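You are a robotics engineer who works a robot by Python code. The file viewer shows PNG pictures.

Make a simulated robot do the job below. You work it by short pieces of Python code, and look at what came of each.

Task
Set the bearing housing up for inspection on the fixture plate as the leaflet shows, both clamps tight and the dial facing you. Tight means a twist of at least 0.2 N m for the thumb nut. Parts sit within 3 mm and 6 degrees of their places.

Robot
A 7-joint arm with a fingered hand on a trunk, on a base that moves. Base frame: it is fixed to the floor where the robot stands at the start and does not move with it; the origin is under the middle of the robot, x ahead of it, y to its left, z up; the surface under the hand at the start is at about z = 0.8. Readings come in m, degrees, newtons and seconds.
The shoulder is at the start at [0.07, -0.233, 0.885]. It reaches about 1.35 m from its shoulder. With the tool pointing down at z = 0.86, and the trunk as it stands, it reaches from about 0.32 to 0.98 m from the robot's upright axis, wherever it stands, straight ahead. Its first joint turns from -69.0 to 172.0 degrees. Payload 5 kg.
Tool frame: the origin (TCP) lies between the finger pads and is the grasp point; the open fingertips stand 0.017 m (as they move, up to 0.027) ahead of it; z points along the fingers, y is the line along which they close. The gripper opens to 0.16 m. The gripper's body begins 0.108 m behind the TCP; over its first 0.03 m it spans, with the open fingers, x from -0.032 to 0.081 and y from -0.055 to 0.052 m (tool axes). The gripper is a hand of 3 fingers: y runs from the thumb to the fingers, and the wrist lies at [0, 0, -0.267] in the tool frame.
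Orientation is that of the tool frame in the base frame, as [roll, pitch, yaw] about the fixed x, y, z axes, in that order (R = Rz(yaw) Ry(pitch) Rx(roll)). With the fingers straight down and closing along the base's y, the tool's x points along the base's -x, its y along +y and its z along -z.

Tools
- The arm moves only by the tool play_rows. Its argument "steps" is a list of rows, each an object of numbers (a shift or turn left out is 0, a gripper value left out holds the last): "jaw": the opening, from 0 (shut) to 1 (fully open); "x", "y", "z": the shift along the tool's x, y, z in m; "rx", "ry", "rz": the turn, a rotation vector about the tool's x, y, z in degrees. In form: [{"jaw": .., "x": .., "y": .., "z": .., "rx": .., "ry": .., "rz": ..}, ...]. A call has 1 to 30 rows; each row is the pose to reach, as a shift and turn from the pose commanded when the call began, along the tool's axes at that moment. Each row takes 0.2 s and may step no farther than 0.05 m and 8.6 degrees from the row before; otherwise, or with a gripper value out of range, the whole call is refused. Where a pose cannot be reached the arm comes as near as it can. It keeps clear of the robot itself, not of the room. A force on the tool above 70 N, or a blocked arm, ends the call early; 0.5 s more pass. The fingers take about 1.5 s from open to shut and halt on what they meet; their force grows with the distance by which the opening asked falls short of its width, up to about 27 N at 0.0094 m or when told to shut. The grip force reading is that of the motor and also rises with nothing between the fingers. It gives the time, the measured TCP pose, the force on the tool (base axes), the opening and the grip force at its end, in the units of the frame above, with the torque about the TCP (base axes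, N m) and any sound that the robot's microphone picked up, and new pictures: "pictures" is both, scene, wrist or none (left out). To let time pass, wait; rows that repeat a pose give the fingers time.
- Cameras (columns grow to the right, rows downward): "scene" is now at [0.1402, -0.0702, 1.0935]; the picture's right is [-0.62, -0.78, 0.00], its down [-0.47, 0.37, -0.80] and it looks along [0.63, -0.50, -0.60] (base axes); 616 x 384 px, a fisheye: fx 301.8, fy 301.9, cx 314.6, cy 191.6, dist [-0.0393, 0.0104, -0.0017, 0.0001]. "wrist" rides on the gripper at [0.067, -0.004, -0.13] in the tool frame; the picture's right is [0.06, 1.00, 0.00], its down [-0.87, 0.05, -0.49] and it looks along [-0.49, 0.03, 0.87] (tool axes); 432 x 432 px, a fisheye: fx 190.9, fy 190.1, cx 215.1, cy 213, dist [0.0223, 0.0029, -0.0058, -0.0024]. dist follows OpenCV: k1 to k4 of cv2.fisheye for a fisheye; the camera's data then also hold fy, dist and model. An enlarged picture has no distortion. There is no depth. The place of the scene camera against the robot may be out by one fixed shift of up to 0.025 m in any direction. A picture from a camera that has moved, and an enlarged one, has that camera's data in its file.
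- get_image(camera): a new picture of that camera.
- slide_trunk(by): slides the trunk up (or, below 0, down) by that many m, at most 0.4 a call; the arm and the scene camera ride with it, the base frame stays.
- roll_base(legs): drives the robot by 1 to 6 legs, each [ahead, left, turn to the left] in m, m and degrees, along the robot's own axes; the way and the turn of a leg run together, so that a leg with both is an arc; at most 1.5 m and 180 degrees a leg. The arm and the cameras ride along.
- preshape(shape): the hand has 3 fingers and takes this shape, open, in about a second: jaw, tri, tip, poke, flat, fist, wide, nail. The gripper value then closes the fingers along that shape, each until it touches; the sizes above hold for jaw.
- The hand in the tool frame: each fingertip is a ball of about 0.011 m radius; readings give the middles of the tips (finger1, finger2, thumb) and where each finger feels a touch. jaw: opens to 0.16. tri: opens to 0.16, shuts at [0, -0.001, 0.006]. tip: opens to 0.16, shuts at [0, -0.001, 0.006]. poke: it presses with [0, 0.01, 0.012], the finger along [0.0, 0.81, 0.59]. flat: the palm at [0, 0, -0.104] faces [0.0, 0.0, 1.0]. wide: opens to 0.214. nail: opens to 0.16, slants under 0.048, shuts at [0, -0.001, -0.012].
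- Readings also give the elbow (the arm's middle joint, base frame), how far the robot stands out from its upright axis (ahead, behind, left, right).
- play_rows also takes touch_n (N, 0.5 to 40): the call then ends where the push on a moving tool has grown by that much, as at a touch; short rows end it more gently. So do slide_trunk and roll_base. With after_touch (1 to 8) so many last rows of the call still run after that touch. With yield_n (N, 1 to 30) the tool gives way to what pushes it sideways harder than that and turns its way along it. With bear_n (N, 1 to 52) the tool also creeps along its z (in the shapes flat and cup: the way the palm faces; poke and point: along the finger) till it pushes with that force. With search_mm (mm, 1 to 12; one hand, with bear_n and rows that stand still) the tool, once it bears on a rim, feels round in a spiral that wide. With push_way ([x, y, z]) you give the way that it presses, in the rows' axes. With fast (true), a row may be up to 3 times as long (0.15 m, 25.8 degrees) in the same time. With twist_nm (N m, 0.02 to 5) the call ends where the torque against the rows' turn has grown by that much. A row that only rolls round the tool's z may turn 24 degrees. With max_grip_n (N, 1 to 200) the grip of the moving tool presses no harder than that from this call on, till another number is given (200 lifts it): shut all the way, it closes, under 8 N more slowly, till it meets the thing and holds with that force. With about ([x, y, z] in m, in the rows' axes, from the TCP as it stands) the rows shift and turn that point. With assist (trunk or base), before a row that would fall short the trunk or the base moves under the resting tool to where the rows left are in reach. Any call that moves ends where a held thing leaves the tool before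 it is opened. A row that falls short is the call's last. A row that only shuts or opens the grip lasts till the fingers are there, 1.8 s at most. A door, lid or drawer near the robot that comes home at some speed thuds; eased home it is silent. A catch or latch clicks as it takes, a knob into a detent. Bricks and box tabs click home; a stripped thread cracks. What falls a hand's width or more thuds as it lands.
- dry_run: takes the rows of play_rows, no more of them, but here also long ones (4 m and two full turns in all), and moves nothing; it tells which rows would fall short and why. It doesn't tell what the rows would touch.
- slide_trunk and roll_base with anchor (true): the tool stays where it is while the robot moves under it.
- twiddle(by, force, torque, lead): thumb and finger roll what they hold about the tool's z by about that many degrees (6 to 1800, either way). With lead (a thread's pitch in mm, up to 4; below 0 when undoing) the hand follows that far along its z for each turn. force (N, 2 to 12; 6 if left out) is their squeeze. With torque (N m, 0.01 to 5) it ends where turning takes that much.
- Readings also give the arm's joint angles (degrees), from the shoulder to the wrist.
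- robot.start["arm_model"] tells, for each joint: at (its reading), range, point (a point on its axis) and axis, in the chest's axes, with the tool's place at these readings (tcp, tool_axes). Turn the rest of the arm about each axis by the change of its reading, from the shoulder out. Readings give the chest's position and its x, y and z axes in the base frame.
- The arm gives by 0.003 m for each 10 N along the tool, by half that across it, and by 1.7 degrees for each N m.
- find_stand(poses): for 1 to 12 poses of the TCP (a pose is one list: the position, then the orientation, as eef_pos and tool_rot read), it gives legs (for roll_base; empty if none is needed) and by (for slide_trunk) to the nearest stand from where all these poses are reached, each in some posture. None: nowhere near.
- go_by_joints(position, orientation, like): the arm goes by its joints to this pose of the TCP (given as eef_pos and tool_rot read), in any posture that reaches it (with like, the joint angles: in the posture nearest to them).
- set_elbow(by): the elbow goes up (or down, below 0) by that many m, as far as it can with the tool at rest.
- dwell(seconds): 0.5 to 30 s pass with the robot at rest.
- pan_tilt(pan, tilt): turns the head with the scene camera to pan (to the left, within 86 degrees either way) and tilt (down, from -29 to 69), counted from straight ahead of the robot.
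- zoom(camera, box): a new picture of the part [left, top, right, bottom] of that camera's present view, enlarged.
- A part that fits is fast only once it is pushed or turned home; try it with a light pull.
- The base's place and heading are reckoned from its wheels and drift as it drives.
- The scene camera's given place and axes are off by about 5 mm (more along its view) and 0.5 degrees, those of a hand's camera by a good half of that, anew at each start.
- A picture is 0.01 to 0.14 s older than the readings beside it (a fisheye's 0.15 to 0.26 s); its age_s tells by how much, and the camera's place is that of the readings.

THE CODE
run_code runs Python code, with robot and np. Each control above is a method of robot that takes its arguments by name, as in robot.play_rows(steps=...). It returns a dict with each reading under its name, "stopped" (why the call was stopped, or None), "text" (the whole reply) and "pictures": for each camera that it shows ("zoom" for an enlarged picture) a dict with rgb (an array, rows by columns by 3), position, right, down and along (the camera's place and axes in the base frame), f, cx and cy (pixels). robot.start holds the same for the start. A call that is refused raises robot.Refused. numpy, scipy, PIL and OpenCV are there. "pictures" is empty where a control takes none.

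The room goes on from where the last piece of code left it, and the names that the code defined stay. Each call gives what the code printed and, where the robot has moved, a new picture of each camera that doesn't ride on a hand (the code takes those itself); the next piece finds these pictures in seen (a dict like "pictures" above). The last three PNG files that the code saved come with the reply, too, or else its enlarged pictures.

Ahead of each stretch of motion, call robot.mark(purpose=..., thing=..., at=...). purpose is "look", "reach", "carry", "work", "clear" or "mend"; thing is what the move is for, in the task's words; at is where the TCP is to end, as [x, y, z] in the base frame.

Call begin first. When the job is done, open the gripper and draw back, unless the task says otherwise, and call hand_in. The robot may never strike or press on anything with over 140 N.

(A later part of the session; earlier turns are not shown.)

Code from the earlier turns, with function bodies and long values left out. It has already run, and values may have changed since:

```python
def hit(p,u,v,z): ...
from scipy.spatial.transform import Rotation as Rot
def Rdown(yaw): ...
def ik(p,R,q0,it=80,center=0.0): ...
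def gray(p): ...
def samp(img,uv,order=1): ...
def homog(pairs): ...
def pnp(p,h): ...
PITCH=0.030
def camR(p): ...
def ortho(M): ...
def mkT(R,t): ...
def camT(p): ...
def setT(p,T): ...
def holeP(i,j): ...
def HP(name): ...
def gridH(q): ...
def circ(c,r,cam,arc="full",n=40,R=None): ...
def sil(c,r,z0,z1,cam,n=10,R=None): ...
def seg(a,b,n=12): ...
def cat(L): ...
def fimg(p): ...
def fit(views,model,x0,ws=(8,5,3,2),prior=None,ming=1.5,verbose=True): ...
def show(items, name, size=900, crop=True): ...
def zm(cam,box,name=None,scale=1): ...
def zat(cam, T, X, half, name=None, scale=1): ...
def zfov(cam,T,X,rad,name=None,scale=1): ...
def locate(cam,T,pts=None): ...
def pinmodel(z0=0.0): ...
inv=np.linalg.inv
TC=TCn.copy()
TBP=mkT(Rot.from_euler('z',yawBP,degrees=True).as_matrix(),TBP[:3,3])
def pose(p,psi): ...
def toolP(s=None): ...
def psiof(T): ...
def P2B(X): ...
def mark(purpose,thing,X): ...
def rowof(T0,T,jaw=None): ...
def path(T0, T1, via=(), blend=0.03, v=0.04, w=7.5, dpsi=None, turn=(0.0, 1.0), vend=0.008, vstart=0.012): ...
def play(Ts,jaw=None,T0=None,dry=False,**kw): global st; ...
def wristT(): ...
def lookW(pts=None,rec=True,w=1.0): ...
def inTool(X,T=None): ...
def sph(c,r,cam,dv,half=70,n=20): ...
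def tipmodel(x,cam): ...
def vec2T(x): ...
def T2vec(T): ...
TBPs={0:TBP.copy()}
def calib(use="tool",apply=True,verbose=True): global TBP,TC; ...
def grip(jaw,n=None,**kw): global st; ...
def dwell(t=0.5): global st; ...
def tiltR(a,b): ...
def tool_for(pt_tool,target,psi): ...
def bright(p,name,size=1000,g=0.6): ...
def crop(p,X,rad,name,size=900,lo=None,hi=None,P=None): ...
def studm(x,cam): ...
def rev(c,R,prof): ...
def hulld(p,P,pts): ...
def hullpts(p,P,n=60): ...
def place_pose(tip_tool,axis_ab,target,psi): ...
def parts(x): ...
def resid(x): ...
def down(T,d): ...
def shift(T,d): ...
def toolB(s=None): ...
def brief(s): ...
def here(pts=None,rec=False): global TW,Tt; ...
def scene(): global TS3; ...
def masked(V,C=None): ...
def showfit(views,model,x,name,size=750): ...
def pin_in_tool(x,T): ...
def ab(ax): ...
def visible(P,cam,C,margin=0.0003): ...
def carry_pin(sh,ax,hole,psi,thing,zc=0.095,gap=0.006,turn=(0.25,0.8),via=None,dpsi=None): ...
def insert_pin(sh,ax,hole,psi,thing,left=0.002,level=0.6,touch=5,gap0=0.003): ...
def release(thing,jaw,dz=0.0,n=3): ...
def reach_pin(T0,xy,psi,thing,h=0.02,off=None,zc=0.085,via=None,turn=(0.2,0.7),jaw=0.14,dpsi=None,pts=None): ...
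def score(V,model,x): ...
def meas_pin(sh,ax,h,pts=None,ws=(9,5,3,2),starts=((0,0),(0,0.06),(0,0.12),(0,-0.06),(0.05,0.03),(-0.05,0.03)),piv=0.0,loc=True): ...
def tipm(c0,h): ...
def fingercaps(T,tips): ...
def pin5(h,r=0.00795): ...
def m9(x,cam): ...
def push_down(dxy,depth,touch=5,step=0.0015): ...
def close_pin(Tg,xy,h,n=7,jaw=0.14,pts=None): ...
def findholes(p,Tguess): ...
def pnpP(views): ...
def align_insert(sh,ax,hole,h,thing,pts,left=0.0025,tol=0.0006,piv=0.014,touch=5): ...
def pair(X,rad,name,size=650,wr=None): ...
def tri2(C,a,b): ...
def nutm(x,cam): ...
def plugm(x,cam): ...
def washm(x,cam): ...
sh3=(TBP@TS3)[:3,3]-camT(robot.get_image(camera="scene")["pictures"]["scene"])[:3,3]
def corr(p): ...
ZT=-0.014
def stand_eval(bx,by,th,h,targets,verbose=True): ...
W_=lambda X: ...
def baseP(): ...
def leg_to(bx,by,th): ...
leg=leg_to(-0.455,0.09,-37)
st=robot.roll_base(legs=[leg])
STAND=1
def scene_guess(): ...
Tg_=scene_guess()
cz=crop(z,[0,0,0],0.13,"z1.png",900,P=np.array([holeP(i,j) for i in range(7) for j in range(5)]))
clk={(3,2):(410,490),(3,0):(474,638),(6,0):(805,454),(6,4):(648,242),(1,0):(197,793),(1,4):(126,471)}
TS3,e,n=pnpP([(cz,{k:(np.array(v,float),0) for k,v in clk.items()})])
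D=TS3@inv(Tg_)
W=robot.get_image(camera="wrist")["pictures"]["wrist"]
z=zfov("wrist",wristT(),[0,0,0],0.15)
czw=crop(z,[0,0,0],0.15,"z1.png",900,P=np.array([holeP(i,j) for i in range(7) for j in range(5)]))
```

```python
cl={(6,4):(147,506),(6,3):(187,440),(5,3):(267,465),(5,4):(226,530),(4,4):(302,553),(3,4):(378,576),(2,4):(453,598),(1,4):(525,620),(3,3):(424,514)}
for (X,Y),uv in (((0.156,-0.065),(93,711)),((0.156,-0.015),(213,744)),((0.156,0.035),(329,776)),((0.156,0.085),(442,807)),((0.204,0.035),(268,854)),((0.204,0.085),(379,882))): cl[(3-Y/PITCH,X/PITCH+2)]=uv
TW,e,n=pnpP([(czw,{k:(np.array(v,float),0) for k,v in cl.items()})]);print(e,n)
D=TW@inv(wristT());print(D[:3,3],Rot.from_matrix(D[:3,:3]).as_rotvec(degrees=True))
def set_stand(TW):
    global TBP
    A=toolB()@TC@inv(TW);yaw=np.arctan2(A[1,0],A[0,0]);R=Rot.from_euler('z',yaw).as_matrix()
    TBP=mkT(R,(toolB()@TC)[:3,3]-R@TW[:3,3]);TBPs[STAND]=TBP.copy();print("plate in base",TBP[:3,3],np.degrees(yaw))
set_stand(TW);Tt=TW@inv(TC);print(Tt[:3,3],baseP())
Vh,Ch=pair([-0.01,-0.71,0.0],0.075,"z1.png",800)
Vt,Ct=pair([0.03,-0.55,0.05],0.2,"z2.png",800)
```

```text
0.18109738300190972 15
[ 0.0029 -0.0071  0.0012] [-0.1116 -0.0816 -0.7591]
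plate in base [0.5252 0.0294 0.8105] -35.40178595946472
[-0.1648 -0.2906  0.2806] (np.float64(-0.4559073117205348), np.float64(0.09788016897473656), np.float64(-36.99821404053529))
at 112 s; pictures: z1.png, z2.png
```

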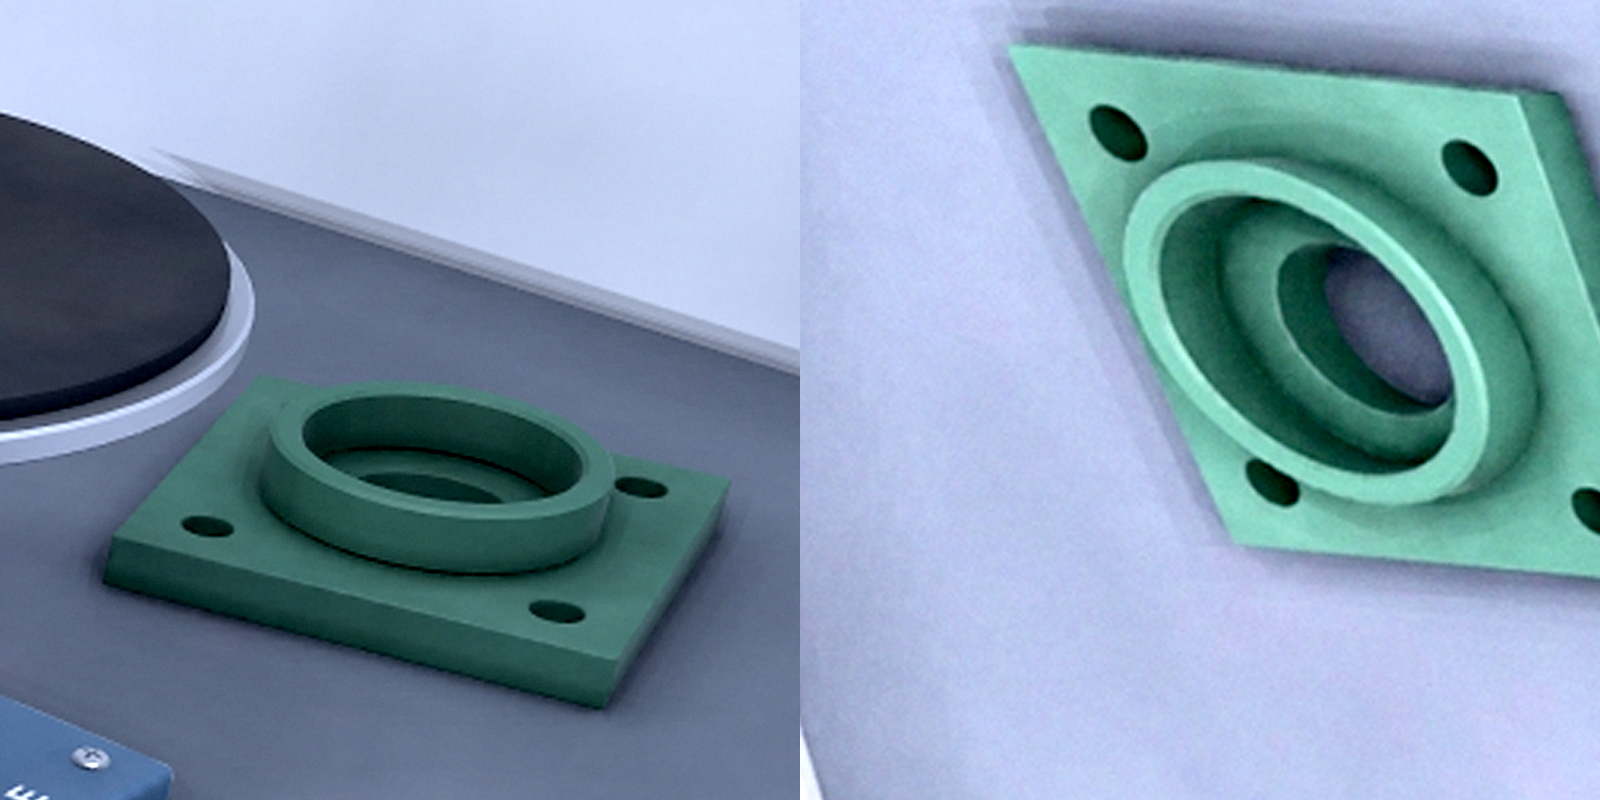

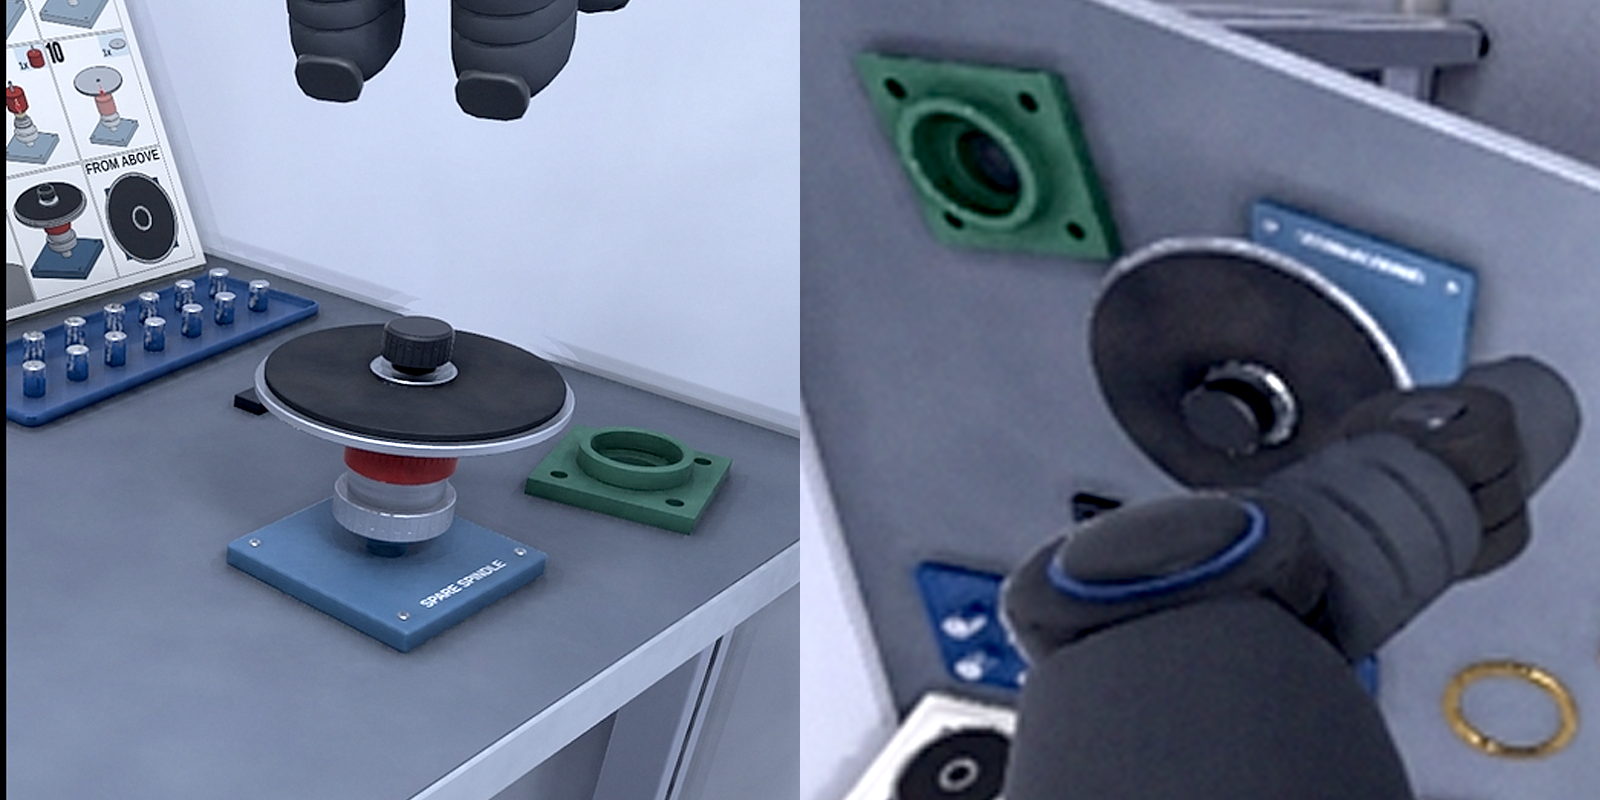

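```python
for nm,a,b in (("holeFL",(557,611),(1470,167)),("holeFR",(641,487),(1117,133)),("cFL",(617,659),(1517,95)),("cFR",(730,478),(1007,44)),("cBR",(255,376),(1233,543)),("boss",(441,448),(1308,332))): print(nm,tri2(Ch,a,b))
print("knob",tri2(Ct,(417,327),(1218,420)))
print("platter",[hit(Ct[0],u,v,0.088).round(3) for u,v in ((255,388),(575,400),(430,452))])
print("bar2",hit(Ct[0],234,406,ZT),hit(Ct[0],262,416,ZT),hit(Ct[1],1072-800,493,-0.006))
print("wall",hit(Ct[0],600,378,ZT),hit(Ct[0],795,437,ZT),hit(Ct[0],210,255,ZT))
print("tray",hit(Ct[0],18,427,ZT),hit(Ct[0],318,314,ZT))
def Rz(a): return Rot.from_euler('z',a).as_matrix()
HD=dict(a=0.042,t=0.010,ro=0.029,ri=0.0237,h=0.02,rh=0.0043)
def housm(x,cam,D=None,full=True):
    D=D or HD;R=tiltR(x[4],x[5])@Rz(x[3]);c=np.array(x[:3]);a,t=D["a"],D["t"];L=[]
    W_=lambda v:c+R@np.array(v,float);cl=R.T@(cam-c)
    cs=[(a,a),(-a,a),(-a,-a),(a,-a)]
    for i in range(4):
        p,q=cs[i],cs[(i+1)%4];L.append(seg(W_([*p,t]),W_([*q,t]),n=24))
        L.append(circ(W_([p[0]/a*0.03,p[1]/a*0.03,t]),D["rh"],cam,"full",n=20,R=R))
    L.append(circ(W_([0,0,D["h"]]),D["ro"],cam,"full",n=60,R=R));L.append(circ(W_([0,0,D["h"]]),D["ri"],cam,"full",n=60,R=R))
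    return L
def hfull(x,cam): return housm(np.r_[x[:4],0,0],cam,dict(a=x[4],t=0.010,ro=x[5],ri=x[6],h=x[7],rh=x[8]))
```

```text
holeFL (array([-0.0694, -0.6621, -0.0051]), np.float64(0.37))
holeFR (array([-0.0533, -0.7211, -0.0056]), np.float64(0.36))
cFL (array([-0.0852, -0.6527, -0.005 ]), np.float64(0.28))
cFR (array([-0.0626, -0.7358, -0.005 ]), np.float64(0.49))
cBR (array([ 0.022 , -0.716 , -0.0072]), np.float64(0.62))
boss (array([-0.033 , -0.6833,  0.0063]), np.float64(0.9))
knob (array([-0.0037, -0.5069,  0.1066]), np.float64(0.79))
platter [array([ 0.027, -0.436,  0.088]), array([-0.072, -0.529,  0.088]), array([-0.064, -0.44 ,  0.088])]
bar2 [ 0.1832 -0.5979 -0.014 ] [ 0.1613 -0.5994 -0.014 ] [ 0.1629 -0.6645 -0.006 ]
wall [ 0.0601 -0.8082 -0.014 ] [-0.0644 -0.8112 -0.014 ] [ 0.411  -0.8095 -0.014 ]
tray [ 0.2463 -0.4771 -0.014 ] [ 0.26   -0.7662 -0.014 ]
at 112 s; pictures: none, as the robot has not moved
```

```python
xh=fit(Vh,hfull,[-0.032,-0.684,-0.015,np.radians(15.3),0.043,0.029,0.0237,0.02,0.0043],ws=(8,5,3,2));showfit(Vh,hfull,xh,"z1.png",600)
Tg=pose([xh[0],xh[1],0.055],90+np.degrees(xh[3]))
Ts=path(Tt,Tg,via=[[-0.10,-0.56,0.19],[Tg[0,3],Tg[1,3],0.16]],blend=0.05,v=0.04,turn=(0.0,0.7),vend=0.004)
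play(Ts,0.7,T0=Tt,dry=True)
def elbows(Ts):
    q=np.array(st["joint angles"],float);C=mkT(np.array(st["chest axes"]).T,st["chest position"]);out=[]
    for T in Ts:
        A=inv(C)@TBP@T;q,e,pts=ik(A[:3,3],A[:3,:3],q,it=30);out.append(np.r_[(inv(TBP)@C@np.r_[pts[3],1])[:3],e,q])
    return np.array(out)
print(elbows(Ts).round(2))
```

```text
fit inl 0.77 med 0.33 [-0.0323 -0.6838 -0.0155  0.2625  0.0434  0.0292  0.0237  0.0215  0.0044]
19 every row is in reach
fingertips at the last pose, as now bent (base frame): [[0.043, -0.5, 0.859], [0.054, -0.472, 0.859], [0.159, -0.527, 0.861]]
[[  -0.6    -0.4     0.57    0.    168.93   29.21 -120.86  113.11  -83.19   65.61   11.39]
 [  -0.6    -0.41    0.56    0.    168.32   29.57 -123.6   112.33  -82.82   63.97    3.43]
 [  -0.59   -0.41    0.56    0.    167.63   29.83 -126.68  111.25  -82.24   62.26   -6.52]
 [  -0.59   -0.42    0.56    0.    167.     29.92 -129.45  110.1   -81.57   60.85  -16.15]
 [  -0.58   -0.42    0.55    0.    166.37   29.89 -132.05  108.87  -80.81   59.66  -25.58]
 [  -0.58   -0.43    0.55    0.    165.72   29.75 -134.55  107.55  -79.97   58.63  -34.9 ]
 [  -0.57   -0.43    0.55    0.    165.03   29.52 -136.99  106.13  -79.03   57.75  -44.14]
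 [  -0.56   -0.43    0.55    0.    164.28   29.2  -139.41  104.59  -77.98   57.01  -53.34]
 [  -0.56   -0.44    0.55    0.    163.44   28.78 -141.86  102.88  -76.82   56.39  -62.53]
 [  -0.55   -0.44    0.55    0.    162.42   28.18 -144.36  100.87  -75.52   55.95  -71.76]
 [  -0.53   -0.44    0.54    0.    161.07   27.26 -146.92   98.3   -74.05   55.79  -81.1 ]
 [  -0.51   -0.46    0.53    0.    158.04   27.22 -146.99   94.39  -75.63   54.67  -91.9 ]
 [  -0.48   -0.47    0.52    0.    154.39   26.71 -146.99   89.22  -77.39   53.81 -102.74]
 [  -0.46   -0.48    0.51    0.    150.66   26.08 -147.     83.93  -78.83   53.09 -106.72]
 [  -0.44   -0.5     0.49    0.    147.71   26.53 -147.     82.37  -77.23   51.39 -106.62]
 [  -0.45   -0.52    0.47    0.    146.08   28.27 -145.96   84.52  -75.14   48.61 -103.84]
 [  -0.45   -0.53    0.46    0.    144.96   29.58 -145.22   86.39  -73.64   46.51 -101.73]
 [  -0.45   -0.53    0.46    0.    144.2    30.35 -144.83   87.5   -72.7    45.19 -100.48]
 [  -0.45   -0.54    0.45    0.    143.84   30.69 -144.68   87.99  -72.27   44.6   -99.94]]
at 112 s; pictures: scene, z1.png
```

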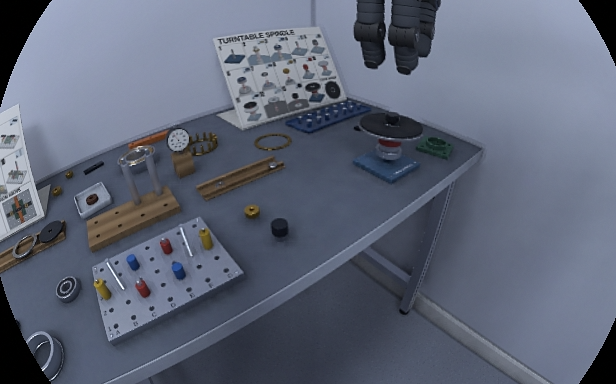

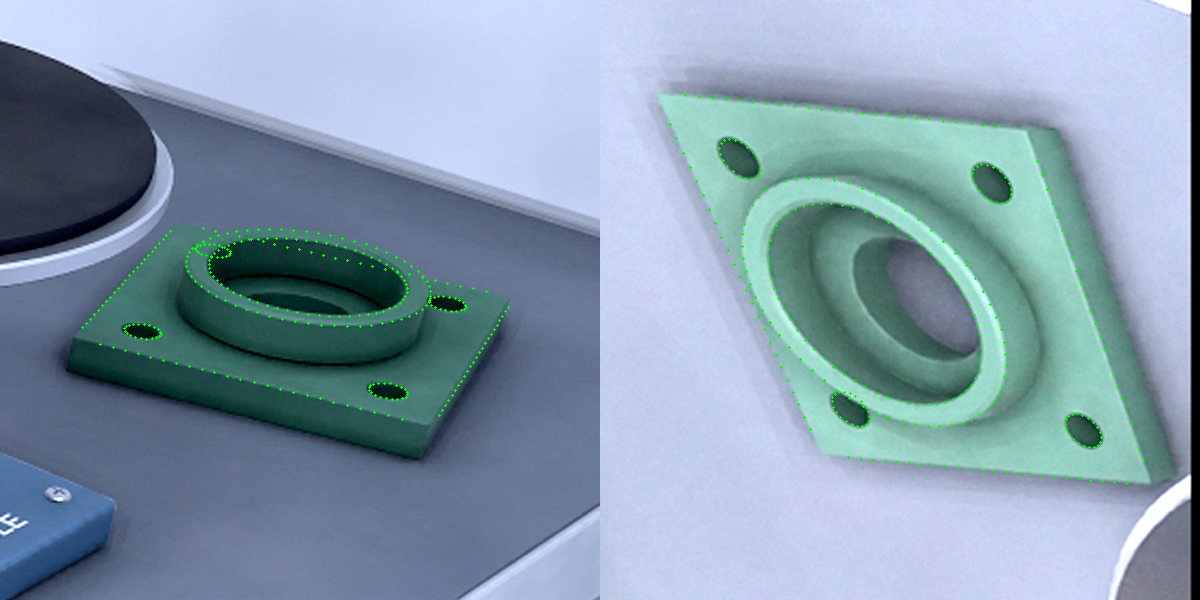

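```python
HD=dict(a=0.043,t=0.010,ro=0.029,ri=0.0237,h=0.0215,rh=0.0044)
mark("reach","bearing housing",[xh[0],xh[1],0.006])
play(Ts,0.66,T0=Tt);dwell();print(st["fingertips"])
TW=wristT();Tt=TW@inv(TC);scene()
Hc=np.array([xh[0],xh[1],ZT])
V=[zfov("wrist",TW,Hc+[0,0,0.01],0.06)]
crop(V[0],Hc+[0,0,0.01],0.065,"z1.png",800,P=cat(housm(np.r_[Hc,xh[3],0,0],TW[:3,3]))[0])
bright(robot.get_image(camera="wrist")["pictures"]["wrist"],"w.png",900,0.7)
```

```text
t 116.9 P [-0.0341 -0.6818  0.0545] psi 105.1 tilt [0.24 0.2 ] F [-0.2  0.5  0.5] M [ 0.01 -0.04  0.01] w 0.1021 grip 0.0 q [ 145   31 -144   89  -73   44  -99] STOP: None
t 117.4 P [-0.034  -0.6817  0.0547] psi 105.1 tilt [0.24 0.19] F [-0.4 -0.   0.3] M [-0.01 -0.02 -0.01] w 0.1021 grip 0.1 q [ 145   31 -144   89  -73   44  -99] STOP: None
[[0.015, 0.0632, 0.0072], [-0.0148, 0.0631, 0.0075], [0.0006, -0.0644, 0.0045]]
scene located: rms mm 0.066 n 36
at 117 s; pictures: scene, z1.png, w.png
```

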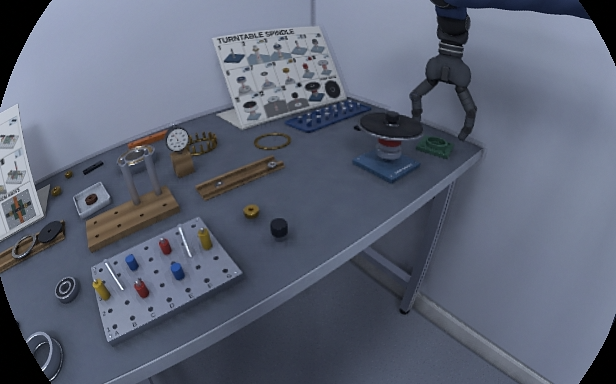

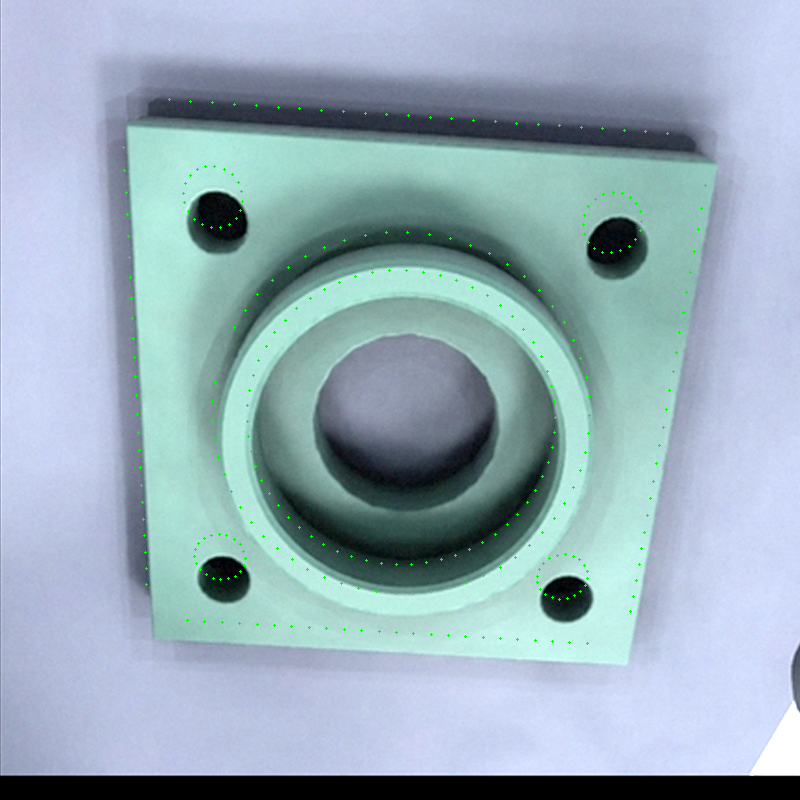

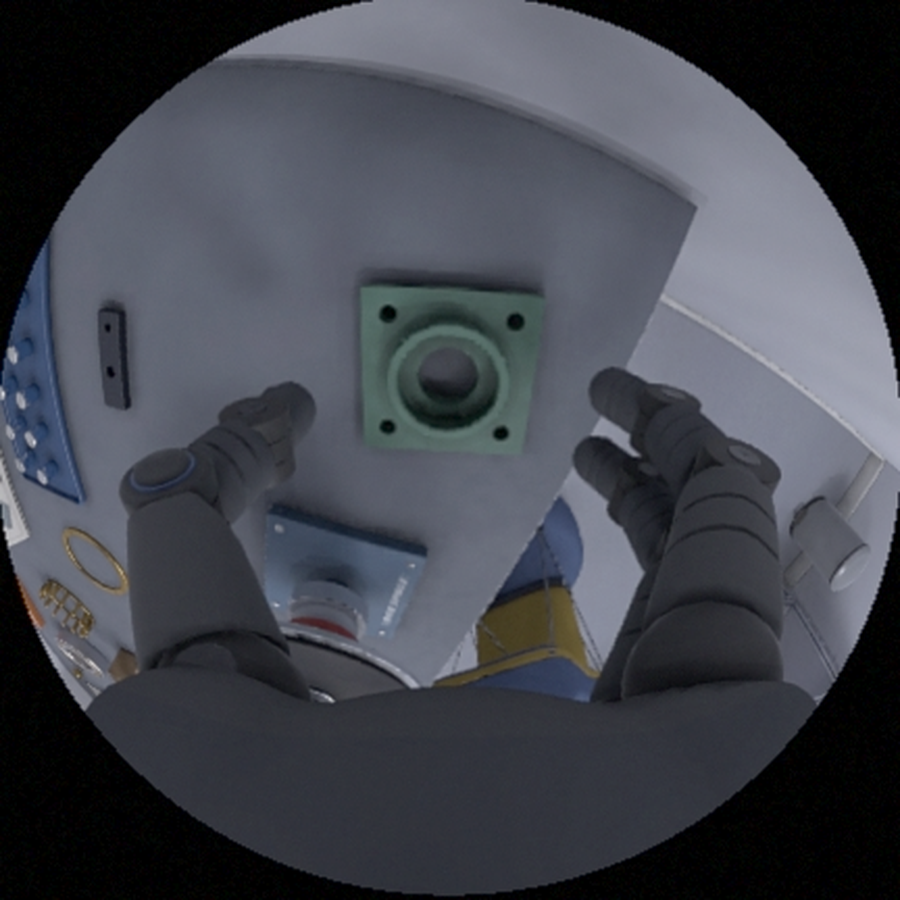

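```python
cq=crop(V[0],Hc+[0,0,0.01],0.065,None,800)
c0=np.mean([hit(cq,u,v,ZT+0.01) for u,v in ((217,222),(617,248),(223,579),(566,598))],0)
def hfull2(x,cam): return housm(np.r_[x[:4],0,0],cam,dict(a=x[4],t=0.010,ro=x[5],ri=x[6],h=x[7],rh=x[8]))
xh=fit(V,hfull2,[c0[0],c0[1],ZT,xh[3],0.043,0.029,0.0243,0.021,0.0044],ws=(8,5,3,2));showfit(V,hfull2,xh,"z1.png",800)
HD=dict(a=xh[4],t=0.010,ro=xh[5],ri=xh[6],h=xh[7],rh=xh[8]);print(np.degrees(xh[3]),inTool(xh[:3],Tt))
zb=zfov("wrist",TW,[0.165,-0.635,-0.008],0.05);cb=crop(zb,[0.165,-0.635,-0.008],0.05,"z2.png",800);ZH=xh[2]
```

```text
fit inl 0.93 med 0.17 [-0.0341 -0.6808 -0.012   0.2631  0.0428  0.0281  0.0236  0.0211  0.0045]
15.076211012789317 [-0.0007  0.0001  0.0667]
at 117 s; pictures: z1.png, z2.png
```

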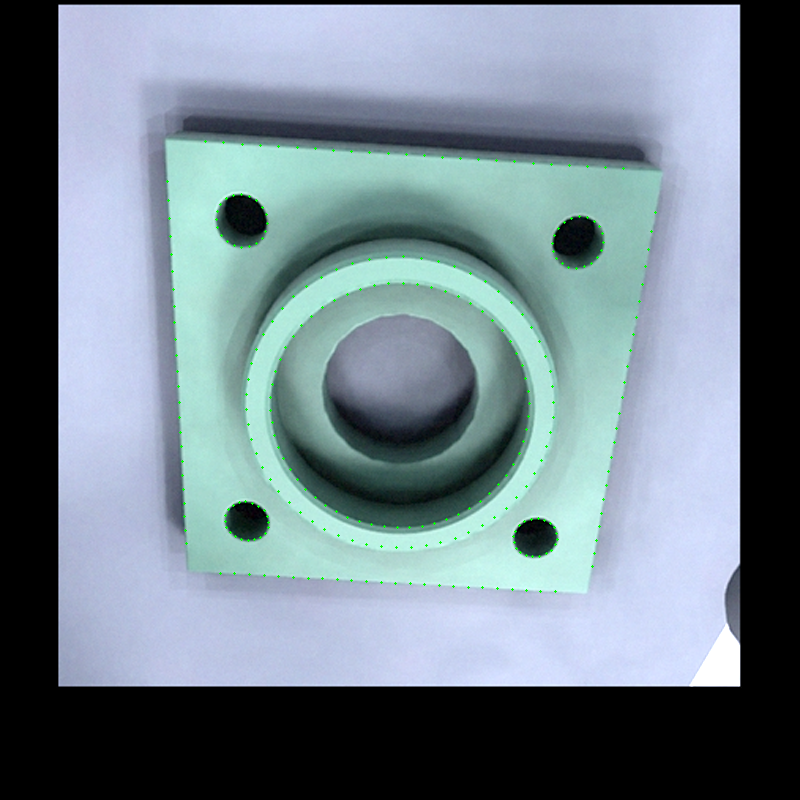

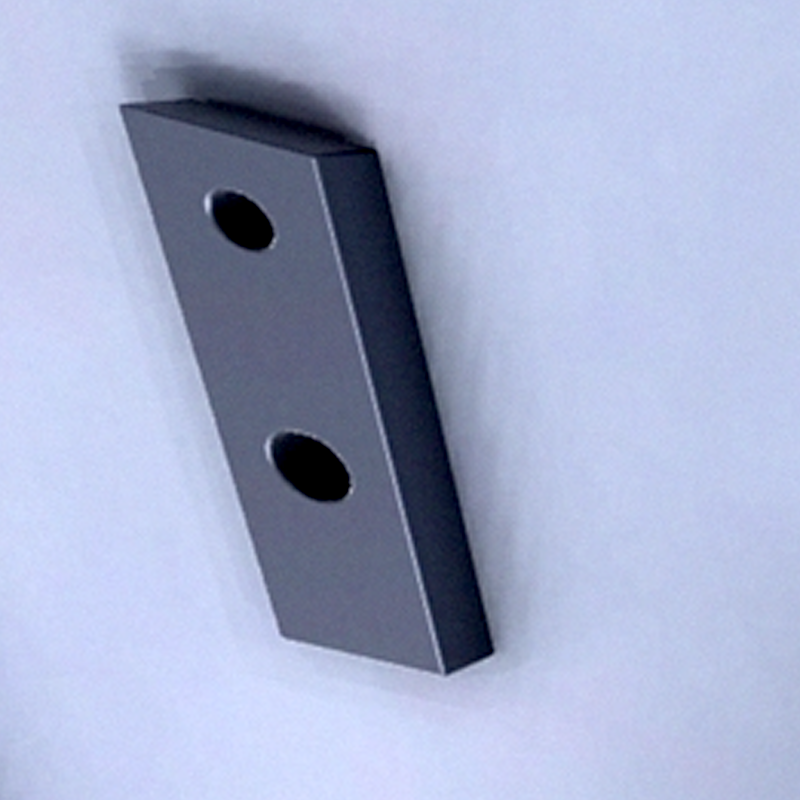

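```python
print("bar2",[hit(cb,u,v,ZH+0.008) for u,v in ((120,105),(315,155),(445,673),(281,636),(240,220),(309,466))])
Tg=pose([xh[0],xh[1],ZH+0.017],90+np.degrees(xh[3]))
Ts=[shift(Tg,[0,0,d]) for d in (0.04,0.028,0.018,0.011,0.007,0.005,0.0035,0.002,0.001,0)]
play(Ts,0.62,T0=Tt,touch_n=3);print(st["fingertips"])
```

```text
bar2 [array([ 0.1853, -0.6638, -0.004 ]), array([ 0.1656, -0.6651, -0.004 ]), array([ 0.1627, -0.599 , -0.004 ]), array([ 0.1825, -0.5979, -0.004 ]), array([ 0.1754, -0.6545, -0.004 ]), array([ 0.174 , -0.6247, -0.004 ])]
t 120.9 P [-0.034  -0.6805  0.0077] psi 105.0 tilt [-0.21 -0.18] F [-0.4 -1.5  0.3] M [-0.01 -0.01  0.  ] w 0.0986 grip 0.0 q [ 141   34 -140   92  -73   39  -97] STOP: stopped in row 10: the force on the tool changed by as much as was asked; the commanded pose now lies on the row's line, as far along as the tool got
[[0.0156, 0.0606, 0.0052], [-0.0147, 0.0598, 0.006], [0.0002, -0.0602, 0.0057]]
at 121 s; pictures: scene
```

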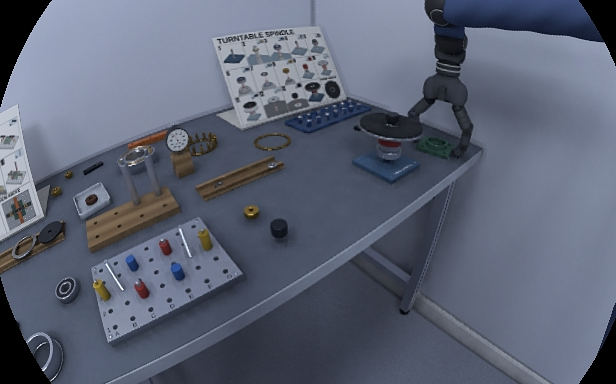

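```python
grip(0,20)
if st["finger_force"]<12: grip(0)
def meas_hous(Ht,name="z1.png",extra=None,ws=(10,6,4,2),prior=None):
    # Ht: guess of housing pose in the tool frame (4x4); returns refined one, using TW/Tt as they stand
    H=Tt@Ht;u=H[:3,2];a_=ab(u);yaw=Rot.from_matrix(tiltR(*a_).T@H[:3,:3]).as_rotvec()[2]
    V=[zfov("wrist",TW,H[:3,3]+[0,0,0.01],0.062)]+(extra or [])
    masked(V,fingercaps(Tt,st["fingertips"])[:6])
    x=fit(V,housm,np.r_[H[:3,3],yaw,a_],ws=ws,prior=prior);showfit(V,housm,x,name,700)
    H=mkT(tiltR(x[4],x[5])@Rz(x[3]),x[:3]);Ht=inv(Tt)@H
    print("housing in P",x[:3],"yaw %.2f"%np.degrees(x[3]),"tilt",np.degrees(x[4:6]).round(2),"in tool",Ht[:3,3],Ht[:3,2]);return Ht
TW=wristT();Tt=TW@inv(TC)
Ht=meas_hous(inv(Tt)@mkT(Rz(xh[3]),xh[:3]))
```

```text
t 122.5 P [-0.0337 -0.6803  0.008 ] psi 105.0 tilt [-0.16 -0.19] F [-0.1 -0.1  0.9] M [-0.02 -0.01 -0.03] w 0.0786 grip 20.0 q [ 141   34 -140   92  -73   39  -97] STOP: None
    ['touch: [[0.0151, 0.0414, 0.0088], [-0.0155, 0.043, 0.0088], [0.0001, -0.0457, 0.0085]]']
   tips [[0.015, 0.0488, 0.006], [-0.0145, 0.05, 0.0063], [-0.0006, -0.0519, 0.0042]]
  fit inl 0.87 med 0.18 [-0.0336 -0.6798 -0.0121  0.2621 -0.0007  0.0047]
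housing in P [-0.0336 -0.6798 -0.0121] yaw 15.02 tilt [-0.04  0.27] in tool [-0.0005 -0.0003  0.0201] [-0.0022  0.0029 -1.    ]
at 123 s; pictures: scene, z1.png
```

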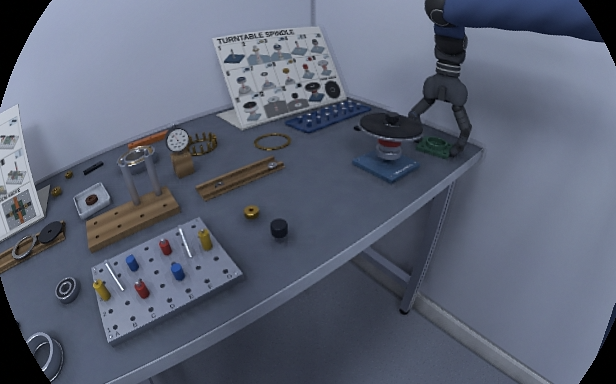

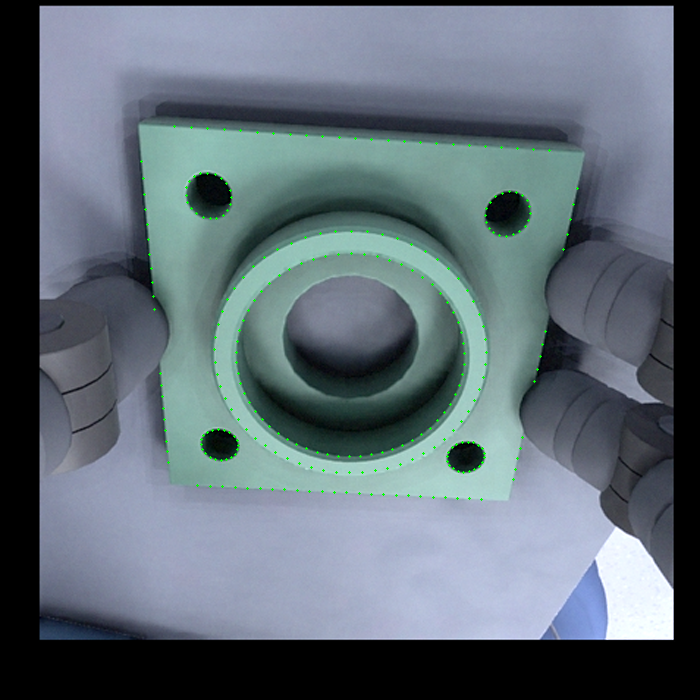

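```python
mark("carry","bearing housing onto the pins",[0,0,0.04])
play([shift(Tt,[0,0,d]) for d in (0.002,0.005,0.008)],T0=Tt);dwell();print(st["fingertips"])
TW=wristT();Tt=TW@inv(TC);Ht=meas_hous(Ht)
```

```text
t 123.6 P [-0.0358 -0.6803  0.0149] psi 105.1 tilt [-0.39 -0.15] F [-0.9 -1.1  0.9] M [-0.05  0.23  0.02] w 0.0604 grip 20.2 q [ 141   34 -140   91  -74   39  -98] STOP: None
    ['touch: [[0.015, 0.0401, 0.0184], [-0.0157, 0.0403, 0.0185], [-0.0004, -0.0386, 0.0098]]']
t 124.1 P [-0.0358 -0.6803  0.0149] psi 105.1 tilt [-0.42 -0.17] F [-1.2 -1.5  0.9] M [-0.09  0.11  0.  ] w 0.0604 grip 19.9 q [ 141   34 -140   91  -74   39  -98] STOP: None
    ['touch: [[0.0147, 0.0398, 0.0183], [-0.0144, 0.0403, 0.0181], [-0.0001, -0.0388, 0.0111]]']
[[0.0155, 0.0395, 0.0058], [-0.0148, 0.0403, 0.0058], [-0.0004, -0.0408, 0.0035]]
  fit inl 0.57 med 0.50 [-0.0344 -0.6788 -0.0103  0.2584 -0.0121 -0.0906]
housing in P [-0.0344 -0.6788 -0.0103] yaw 14.81 tilt [-0.69 -5.19] in tool [-0.0011 -0.002   0.0253] [ 0.0851  0.0431 -0.9954]
at 124 s; pictures: scene, z1.png
```

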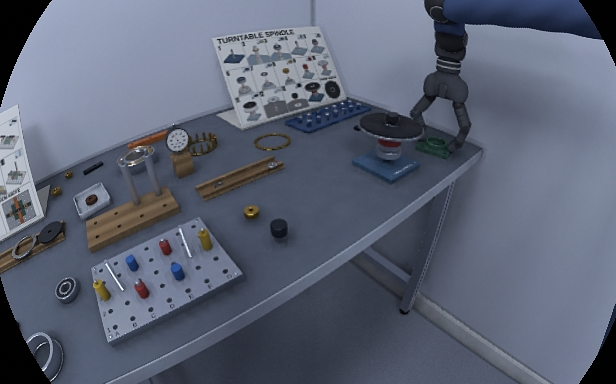

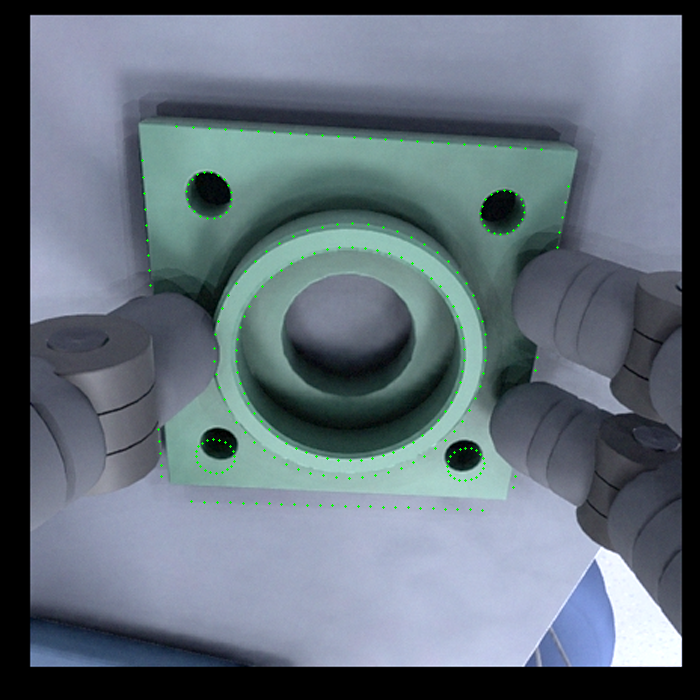

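```python
mark("mend","bearing housing, new grip on its boss",Tt[:3,3]+[0,0,0.003])
play([Tt,shift(Tt,[0,0,0.006])],[0.43,0.43],T0=Tt);dwell();print(st["fingertips"])
TW=wristT();Tt=TW@inv(TC)
Ht=meas_hous(inv(Tt)@mkT(Rz(xh[3]),[-0.034,-0.6805,-0.012]),ws=(14,10,6,4,2),prior=[1,1,1,1,1e-4,1e-4])
scene();z=zfov("scene",TS3,[-0.033,-0.683,0.01],0.06);crop(z,[-0.033,-0.683,0.01],0.07,"z2.png",900);
```

```text
t 125.6 P [-0.0349 -0.6803  0.0226] psi 105.0 tilt [-0.15 -0.05] F [-0.1 -0.1 -0.1] M [0.02 0.01 0.  ] w 0.0696 grip 0.1 q [ 142   34 -140   91  -74   40  -98] STOP: None
t 126.1 P [-0.035  -0.6803  0.0227] psi 105.0 tilt [-0.17 -0.06] F [0.1 0.2 0.1] M [-0.01 -0.01 -0.02] w 0.0696 grip 0.0 q [ 142   34 -140   91  -74   40  -98] STOP: None
[[0.0148, 0.0458, 0.0066], [-0.0147, 0.0452, 0.0063], [0.0003, -0.0466, 0.005]]
  fit inl 0.88 med 0.18 [-0.0341 -0.6802 -0.0118  0.2626  0.      0.    ]
housing in P [-0.0341 -0.6802 -0.0118] yaw 15.04 tilt [0. 0.] in tool [ 0.0001 -0.001   0.0345] [ 0.0002  0.0031 -1.    ]
scene located: rms mm 0.066 n 36
at 126 s; pictures: scene, z1.png, z2.png
```

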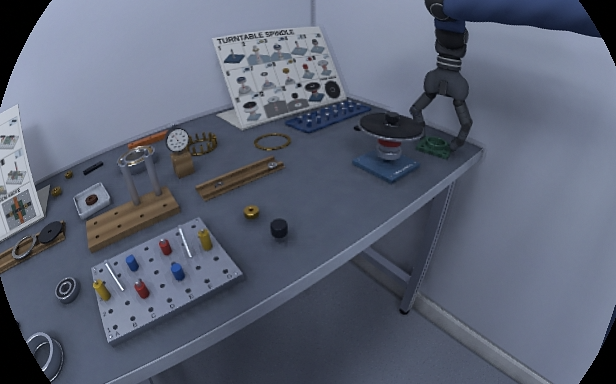

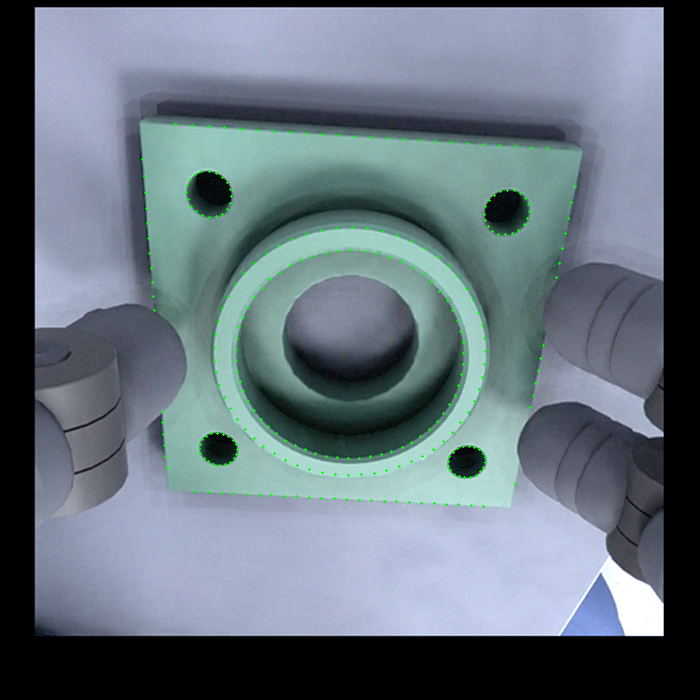

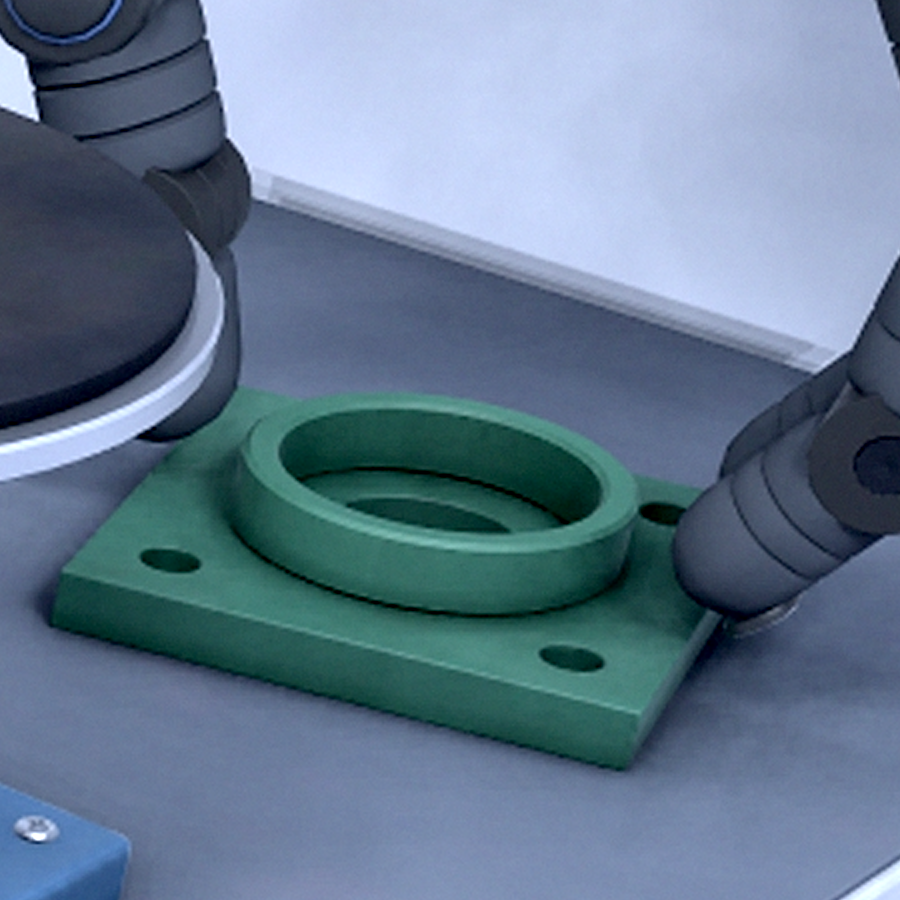

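```python
H=Tt@Ht;yaw=np.degrees(Rot.from_matrix(H[:3,:3]).as_rotvec()[2])
Rg=Rdown(90+yaw)@Rot.from_euler('x',-2.2,degrees=True).as_matrix()
def Tgrip(zf): return mkT(Rg,H[:3,3]+[0,0,0.010+zf]-Rg@np.array([0,0.0015,0.0190]))
play([Tgrip(0.005)],[0.355],T0=Tt);print(st["fingertips"])
play([Tgrip(z) for z in (0.003,0.0015,0.0005,-0.0005,-0.0015,-0.0025)],T0=Tgrip(0.005),touch_n=3)
st=robot.play_rows(steps=[dict(jaw=0)]*2,max_grip_n=16,bear_n=3);brief(st);print(st["fingertips"])
TW=wristT();Tt=TW@inv(TC)
Ht=meas_hous(inv(Tt)@H,ws=(14,10,6,4,2))
```

```text
t 127.3 P [-0.0299 -0.6798  0.0205] psi 105.0 tilt [-2.15 -0.44] F [0.4 0.2 0.6] M [0.01 0.01 0.01] w 0.0571 grip 0.1 q [ 141   32 -141   90  -75   41  -99] STOP: None
[[0.0143, 0.0383, 0.0062], [-0.0151, 0.0398, 0.0058], [-0.0002, -0.0407, 0.0047]]
t 128.9 P [-0.0301 -0.6789  0.0178] psi 105.1 tilt [-2.14 -0.38] F [0.2 1.  0.7] M [ 0.03 -0.03 -0.07] w 0.0569 grip 0.1 q [ 141   32 -141   90  -75   40  -99] STOP: stopped in row 5: the force on the tool changed by as much as was asked; the commanded pose now lies on the row's line, as far along as the tool got
    ['touch: [-, -, [0.0007, -0.0403, 0.0158]]']
t 130.2 P [-0.0314 -0.68    0.0171] psi 105.1 tilt [-1.99 -0.54] F [0.4 0.1 2.7] M [ 0.01 -0.12 -0.02] w 0.0515 grip 15.9 q [ 141   32 -141   90  -75   40  -99] STOP: None
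    ['touch: [[0.012, 0.0289, 0.0078], [-0.0112, 0.0278, 0.0063], [0.0007, -0.0392, 0.0148]]']
[[0.0149, 0.0351, 0.0068], [-0.0147, 0.0367, 0.0066], [0.0, -0.0381, 0.0043]]
  fit inl 0.76 med 0.19 [-0.0344 -0.6807 -0.0119  0.2639  0.0012  0.0057]
housing in P [-0.0344 -0.6807 -0.0119] yaw 15.12 tilt [0.07 0.33] in tool [-0.      0.0021  0.0291] [-0.0052  0.0333 -0.9994]
at 130 s; pictures: scene, z1.png
```

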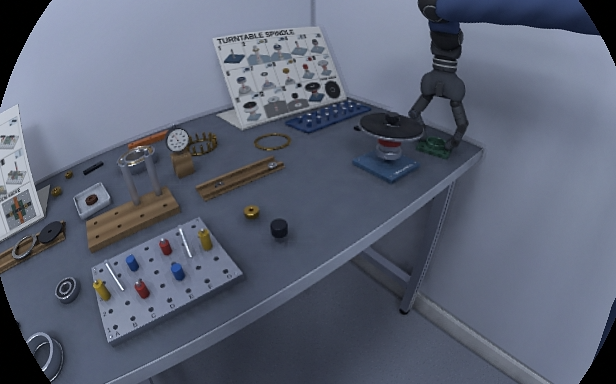

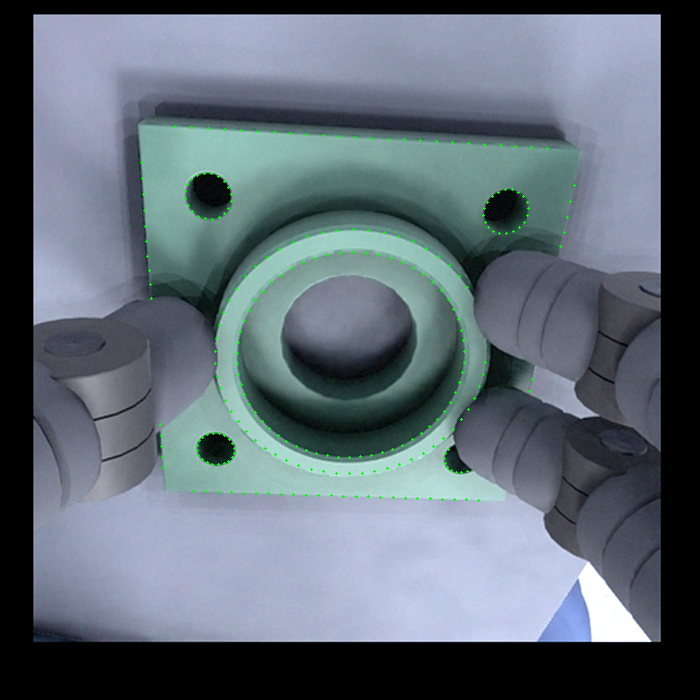

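```python
mark("carry","bearing housing onto the pins",[0,0,0.049])
play([shift(Tt,[0,0,d]) for d in (0.002,0.005,0.009)],T0=Tt);dwell();print(st["fingertips"])
TW=wristT();Tt=TW@inv(TC);Ht=meas_hous(Ht,ws=(14,10,6,4,2))
```

```text
t 131.3 P [-0.0315 -0.6784  0.0268] psi 105.1 tilt [-2.14 -0.51] F [-2.8 -0.9  2.3] M [ 0.01 -0.1  -0.01] w 0.0414 grip 16.5 q [ 141   32 -141   89  -76   41  -99] STOP: None
    ['touch: [[0.0083, 0.0276, 0.0172], [-0.009, 0.0294, 0.017], [-0.0009, -0.0276, 0.0151]]']
t 131.8 P [-0.0316 -0.6785  0.0272] psi 105.1 tilt [-2.19 -0.43] F [-3.2 -0.3  3.5] M [ 0.04 -0.01  0.01] w 0.039 grip 16.4 q [ 141   32 -141   89  -76   41 -100] STOP: None
    ['touch: [[0.0092, 0.0283, 0.0185], [-0.0089, 0.0285, 0.0182], [-0.0006, -0.0273, 0.0169]]']
[[0.0151, 0.0298, 0.0059], [-0.0147, 0.03, 0.0057], [0.0001, -0.0255, 0.0026]]
  fit inl 0.58 med 0.21 [-0.0346 -0.6789 -0.0116  0.272  -0.0008  0.0013]
housing in P [-0.0346 -0.6789 -0.0116] yaw 15.58 tilt [-0.04  0.07] in tool [-0.0003  0.0015  0.0389] [-0.0041  0.0393 -0.9992]
at 132 s; pictures: scene, z1.png
```

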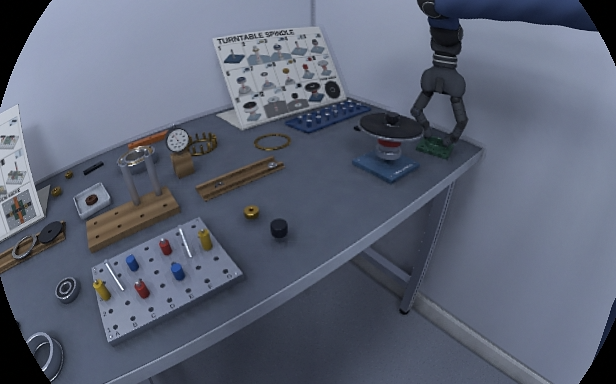

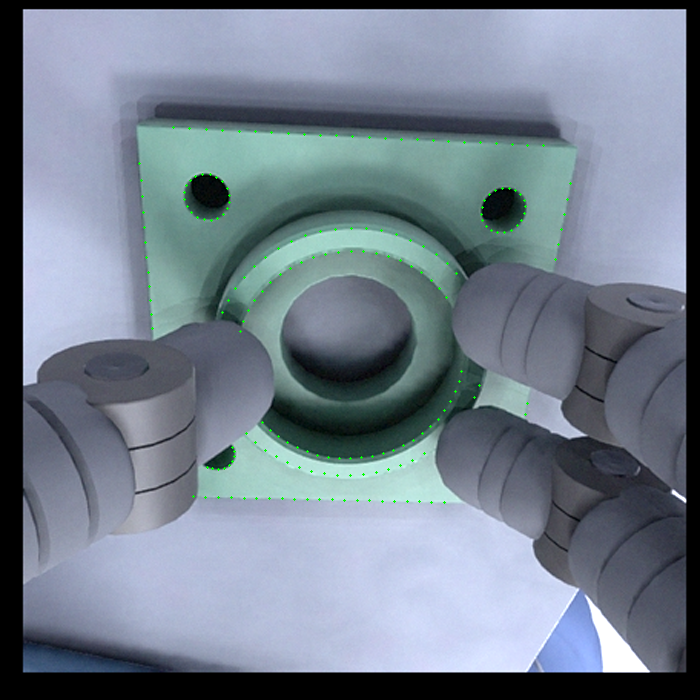

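```python
mark("mend","bearing housing, diagonal grip on its boss",Tt[:3,3]-[0,0,0.009])
H=Tt@Ht;yaw=np.degrees(Rot.from_matrix(H[:3,:3]).as_rotvec()[2]);H=mkT(Rz(np.radians(yaw)),H[:3,3])
Rg=Rdown(45+yaw)@Rot.from_euler('x',-1.1,degrees=True).as_matrix()
def Tgrip(zf): return mkT(Rg,H[:3,3]+[0,0,0.010+zf]-Rg@np.array([0,0.0015,0.0197]))
play([Tt],[0.40],T0=Tt)
Ts=path(Tt,Tgrip(0.005),v=0.01,w=8)
play(Ts,0.40,T0=Tt);dwell();print(st["fingertips"])
TW=wristT();Tt=TW@inv(TC);Ht=meas_hous(inv(Tt)@H,ws=(20,14,10,6,4,2),prior=[1,1,1,1,1e-4,1e-4])
```

```text
t 133.7 P [-0.0297 -0.6795  0.0266] psi 105.0 tilt [-2.14 -0.46] F [-0.8 -0.1 -0.5] M [ 0.01 -0.02  0.01] w 0.0634 grip 0.0 q [ 141   32 -141   89  -76   41 -100] STOP: None
t 135.4 P [-0.0312 -0.6817  0.0208] psi 60.4 tilt [-1.04  0.21] F [-0.8  0.6 -0.6] M [-0.02  0.02  0.01] w 0.0631 grip 0.1 q [ 138   35 -135   89  -80   38  -56] STOP: None
t 135.9 P [-0.0312 -0.6816  0.0209] psi 60.5 tilt [-1.04  0.22] F [-0.  -0.2  0.1] M [-0.03  0.03 -0.02] w 0.0631 grip 0.1 q [ 138   35 -135   89  -80   38  -56] STOP: None
[[0.015, 0.0417, 0.0072], [-0.0143, 0.0421, 0.0071], [0.0006, -0.0431, 0.0052]]
  fit inl 0.69 med 0.21 [-0.0332 -0.6792 -0.0116  0.2722  0.      0.    ]
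housing in P [-0.0332 -0.6792 -0.0116] yaw 15.59 tilt [0. 0.] in tool [-0.0013  0.0023  0.0325] [ 0.0056  0.0177 -0.9998]
at 136 s; pictures: scene, z1.png
```

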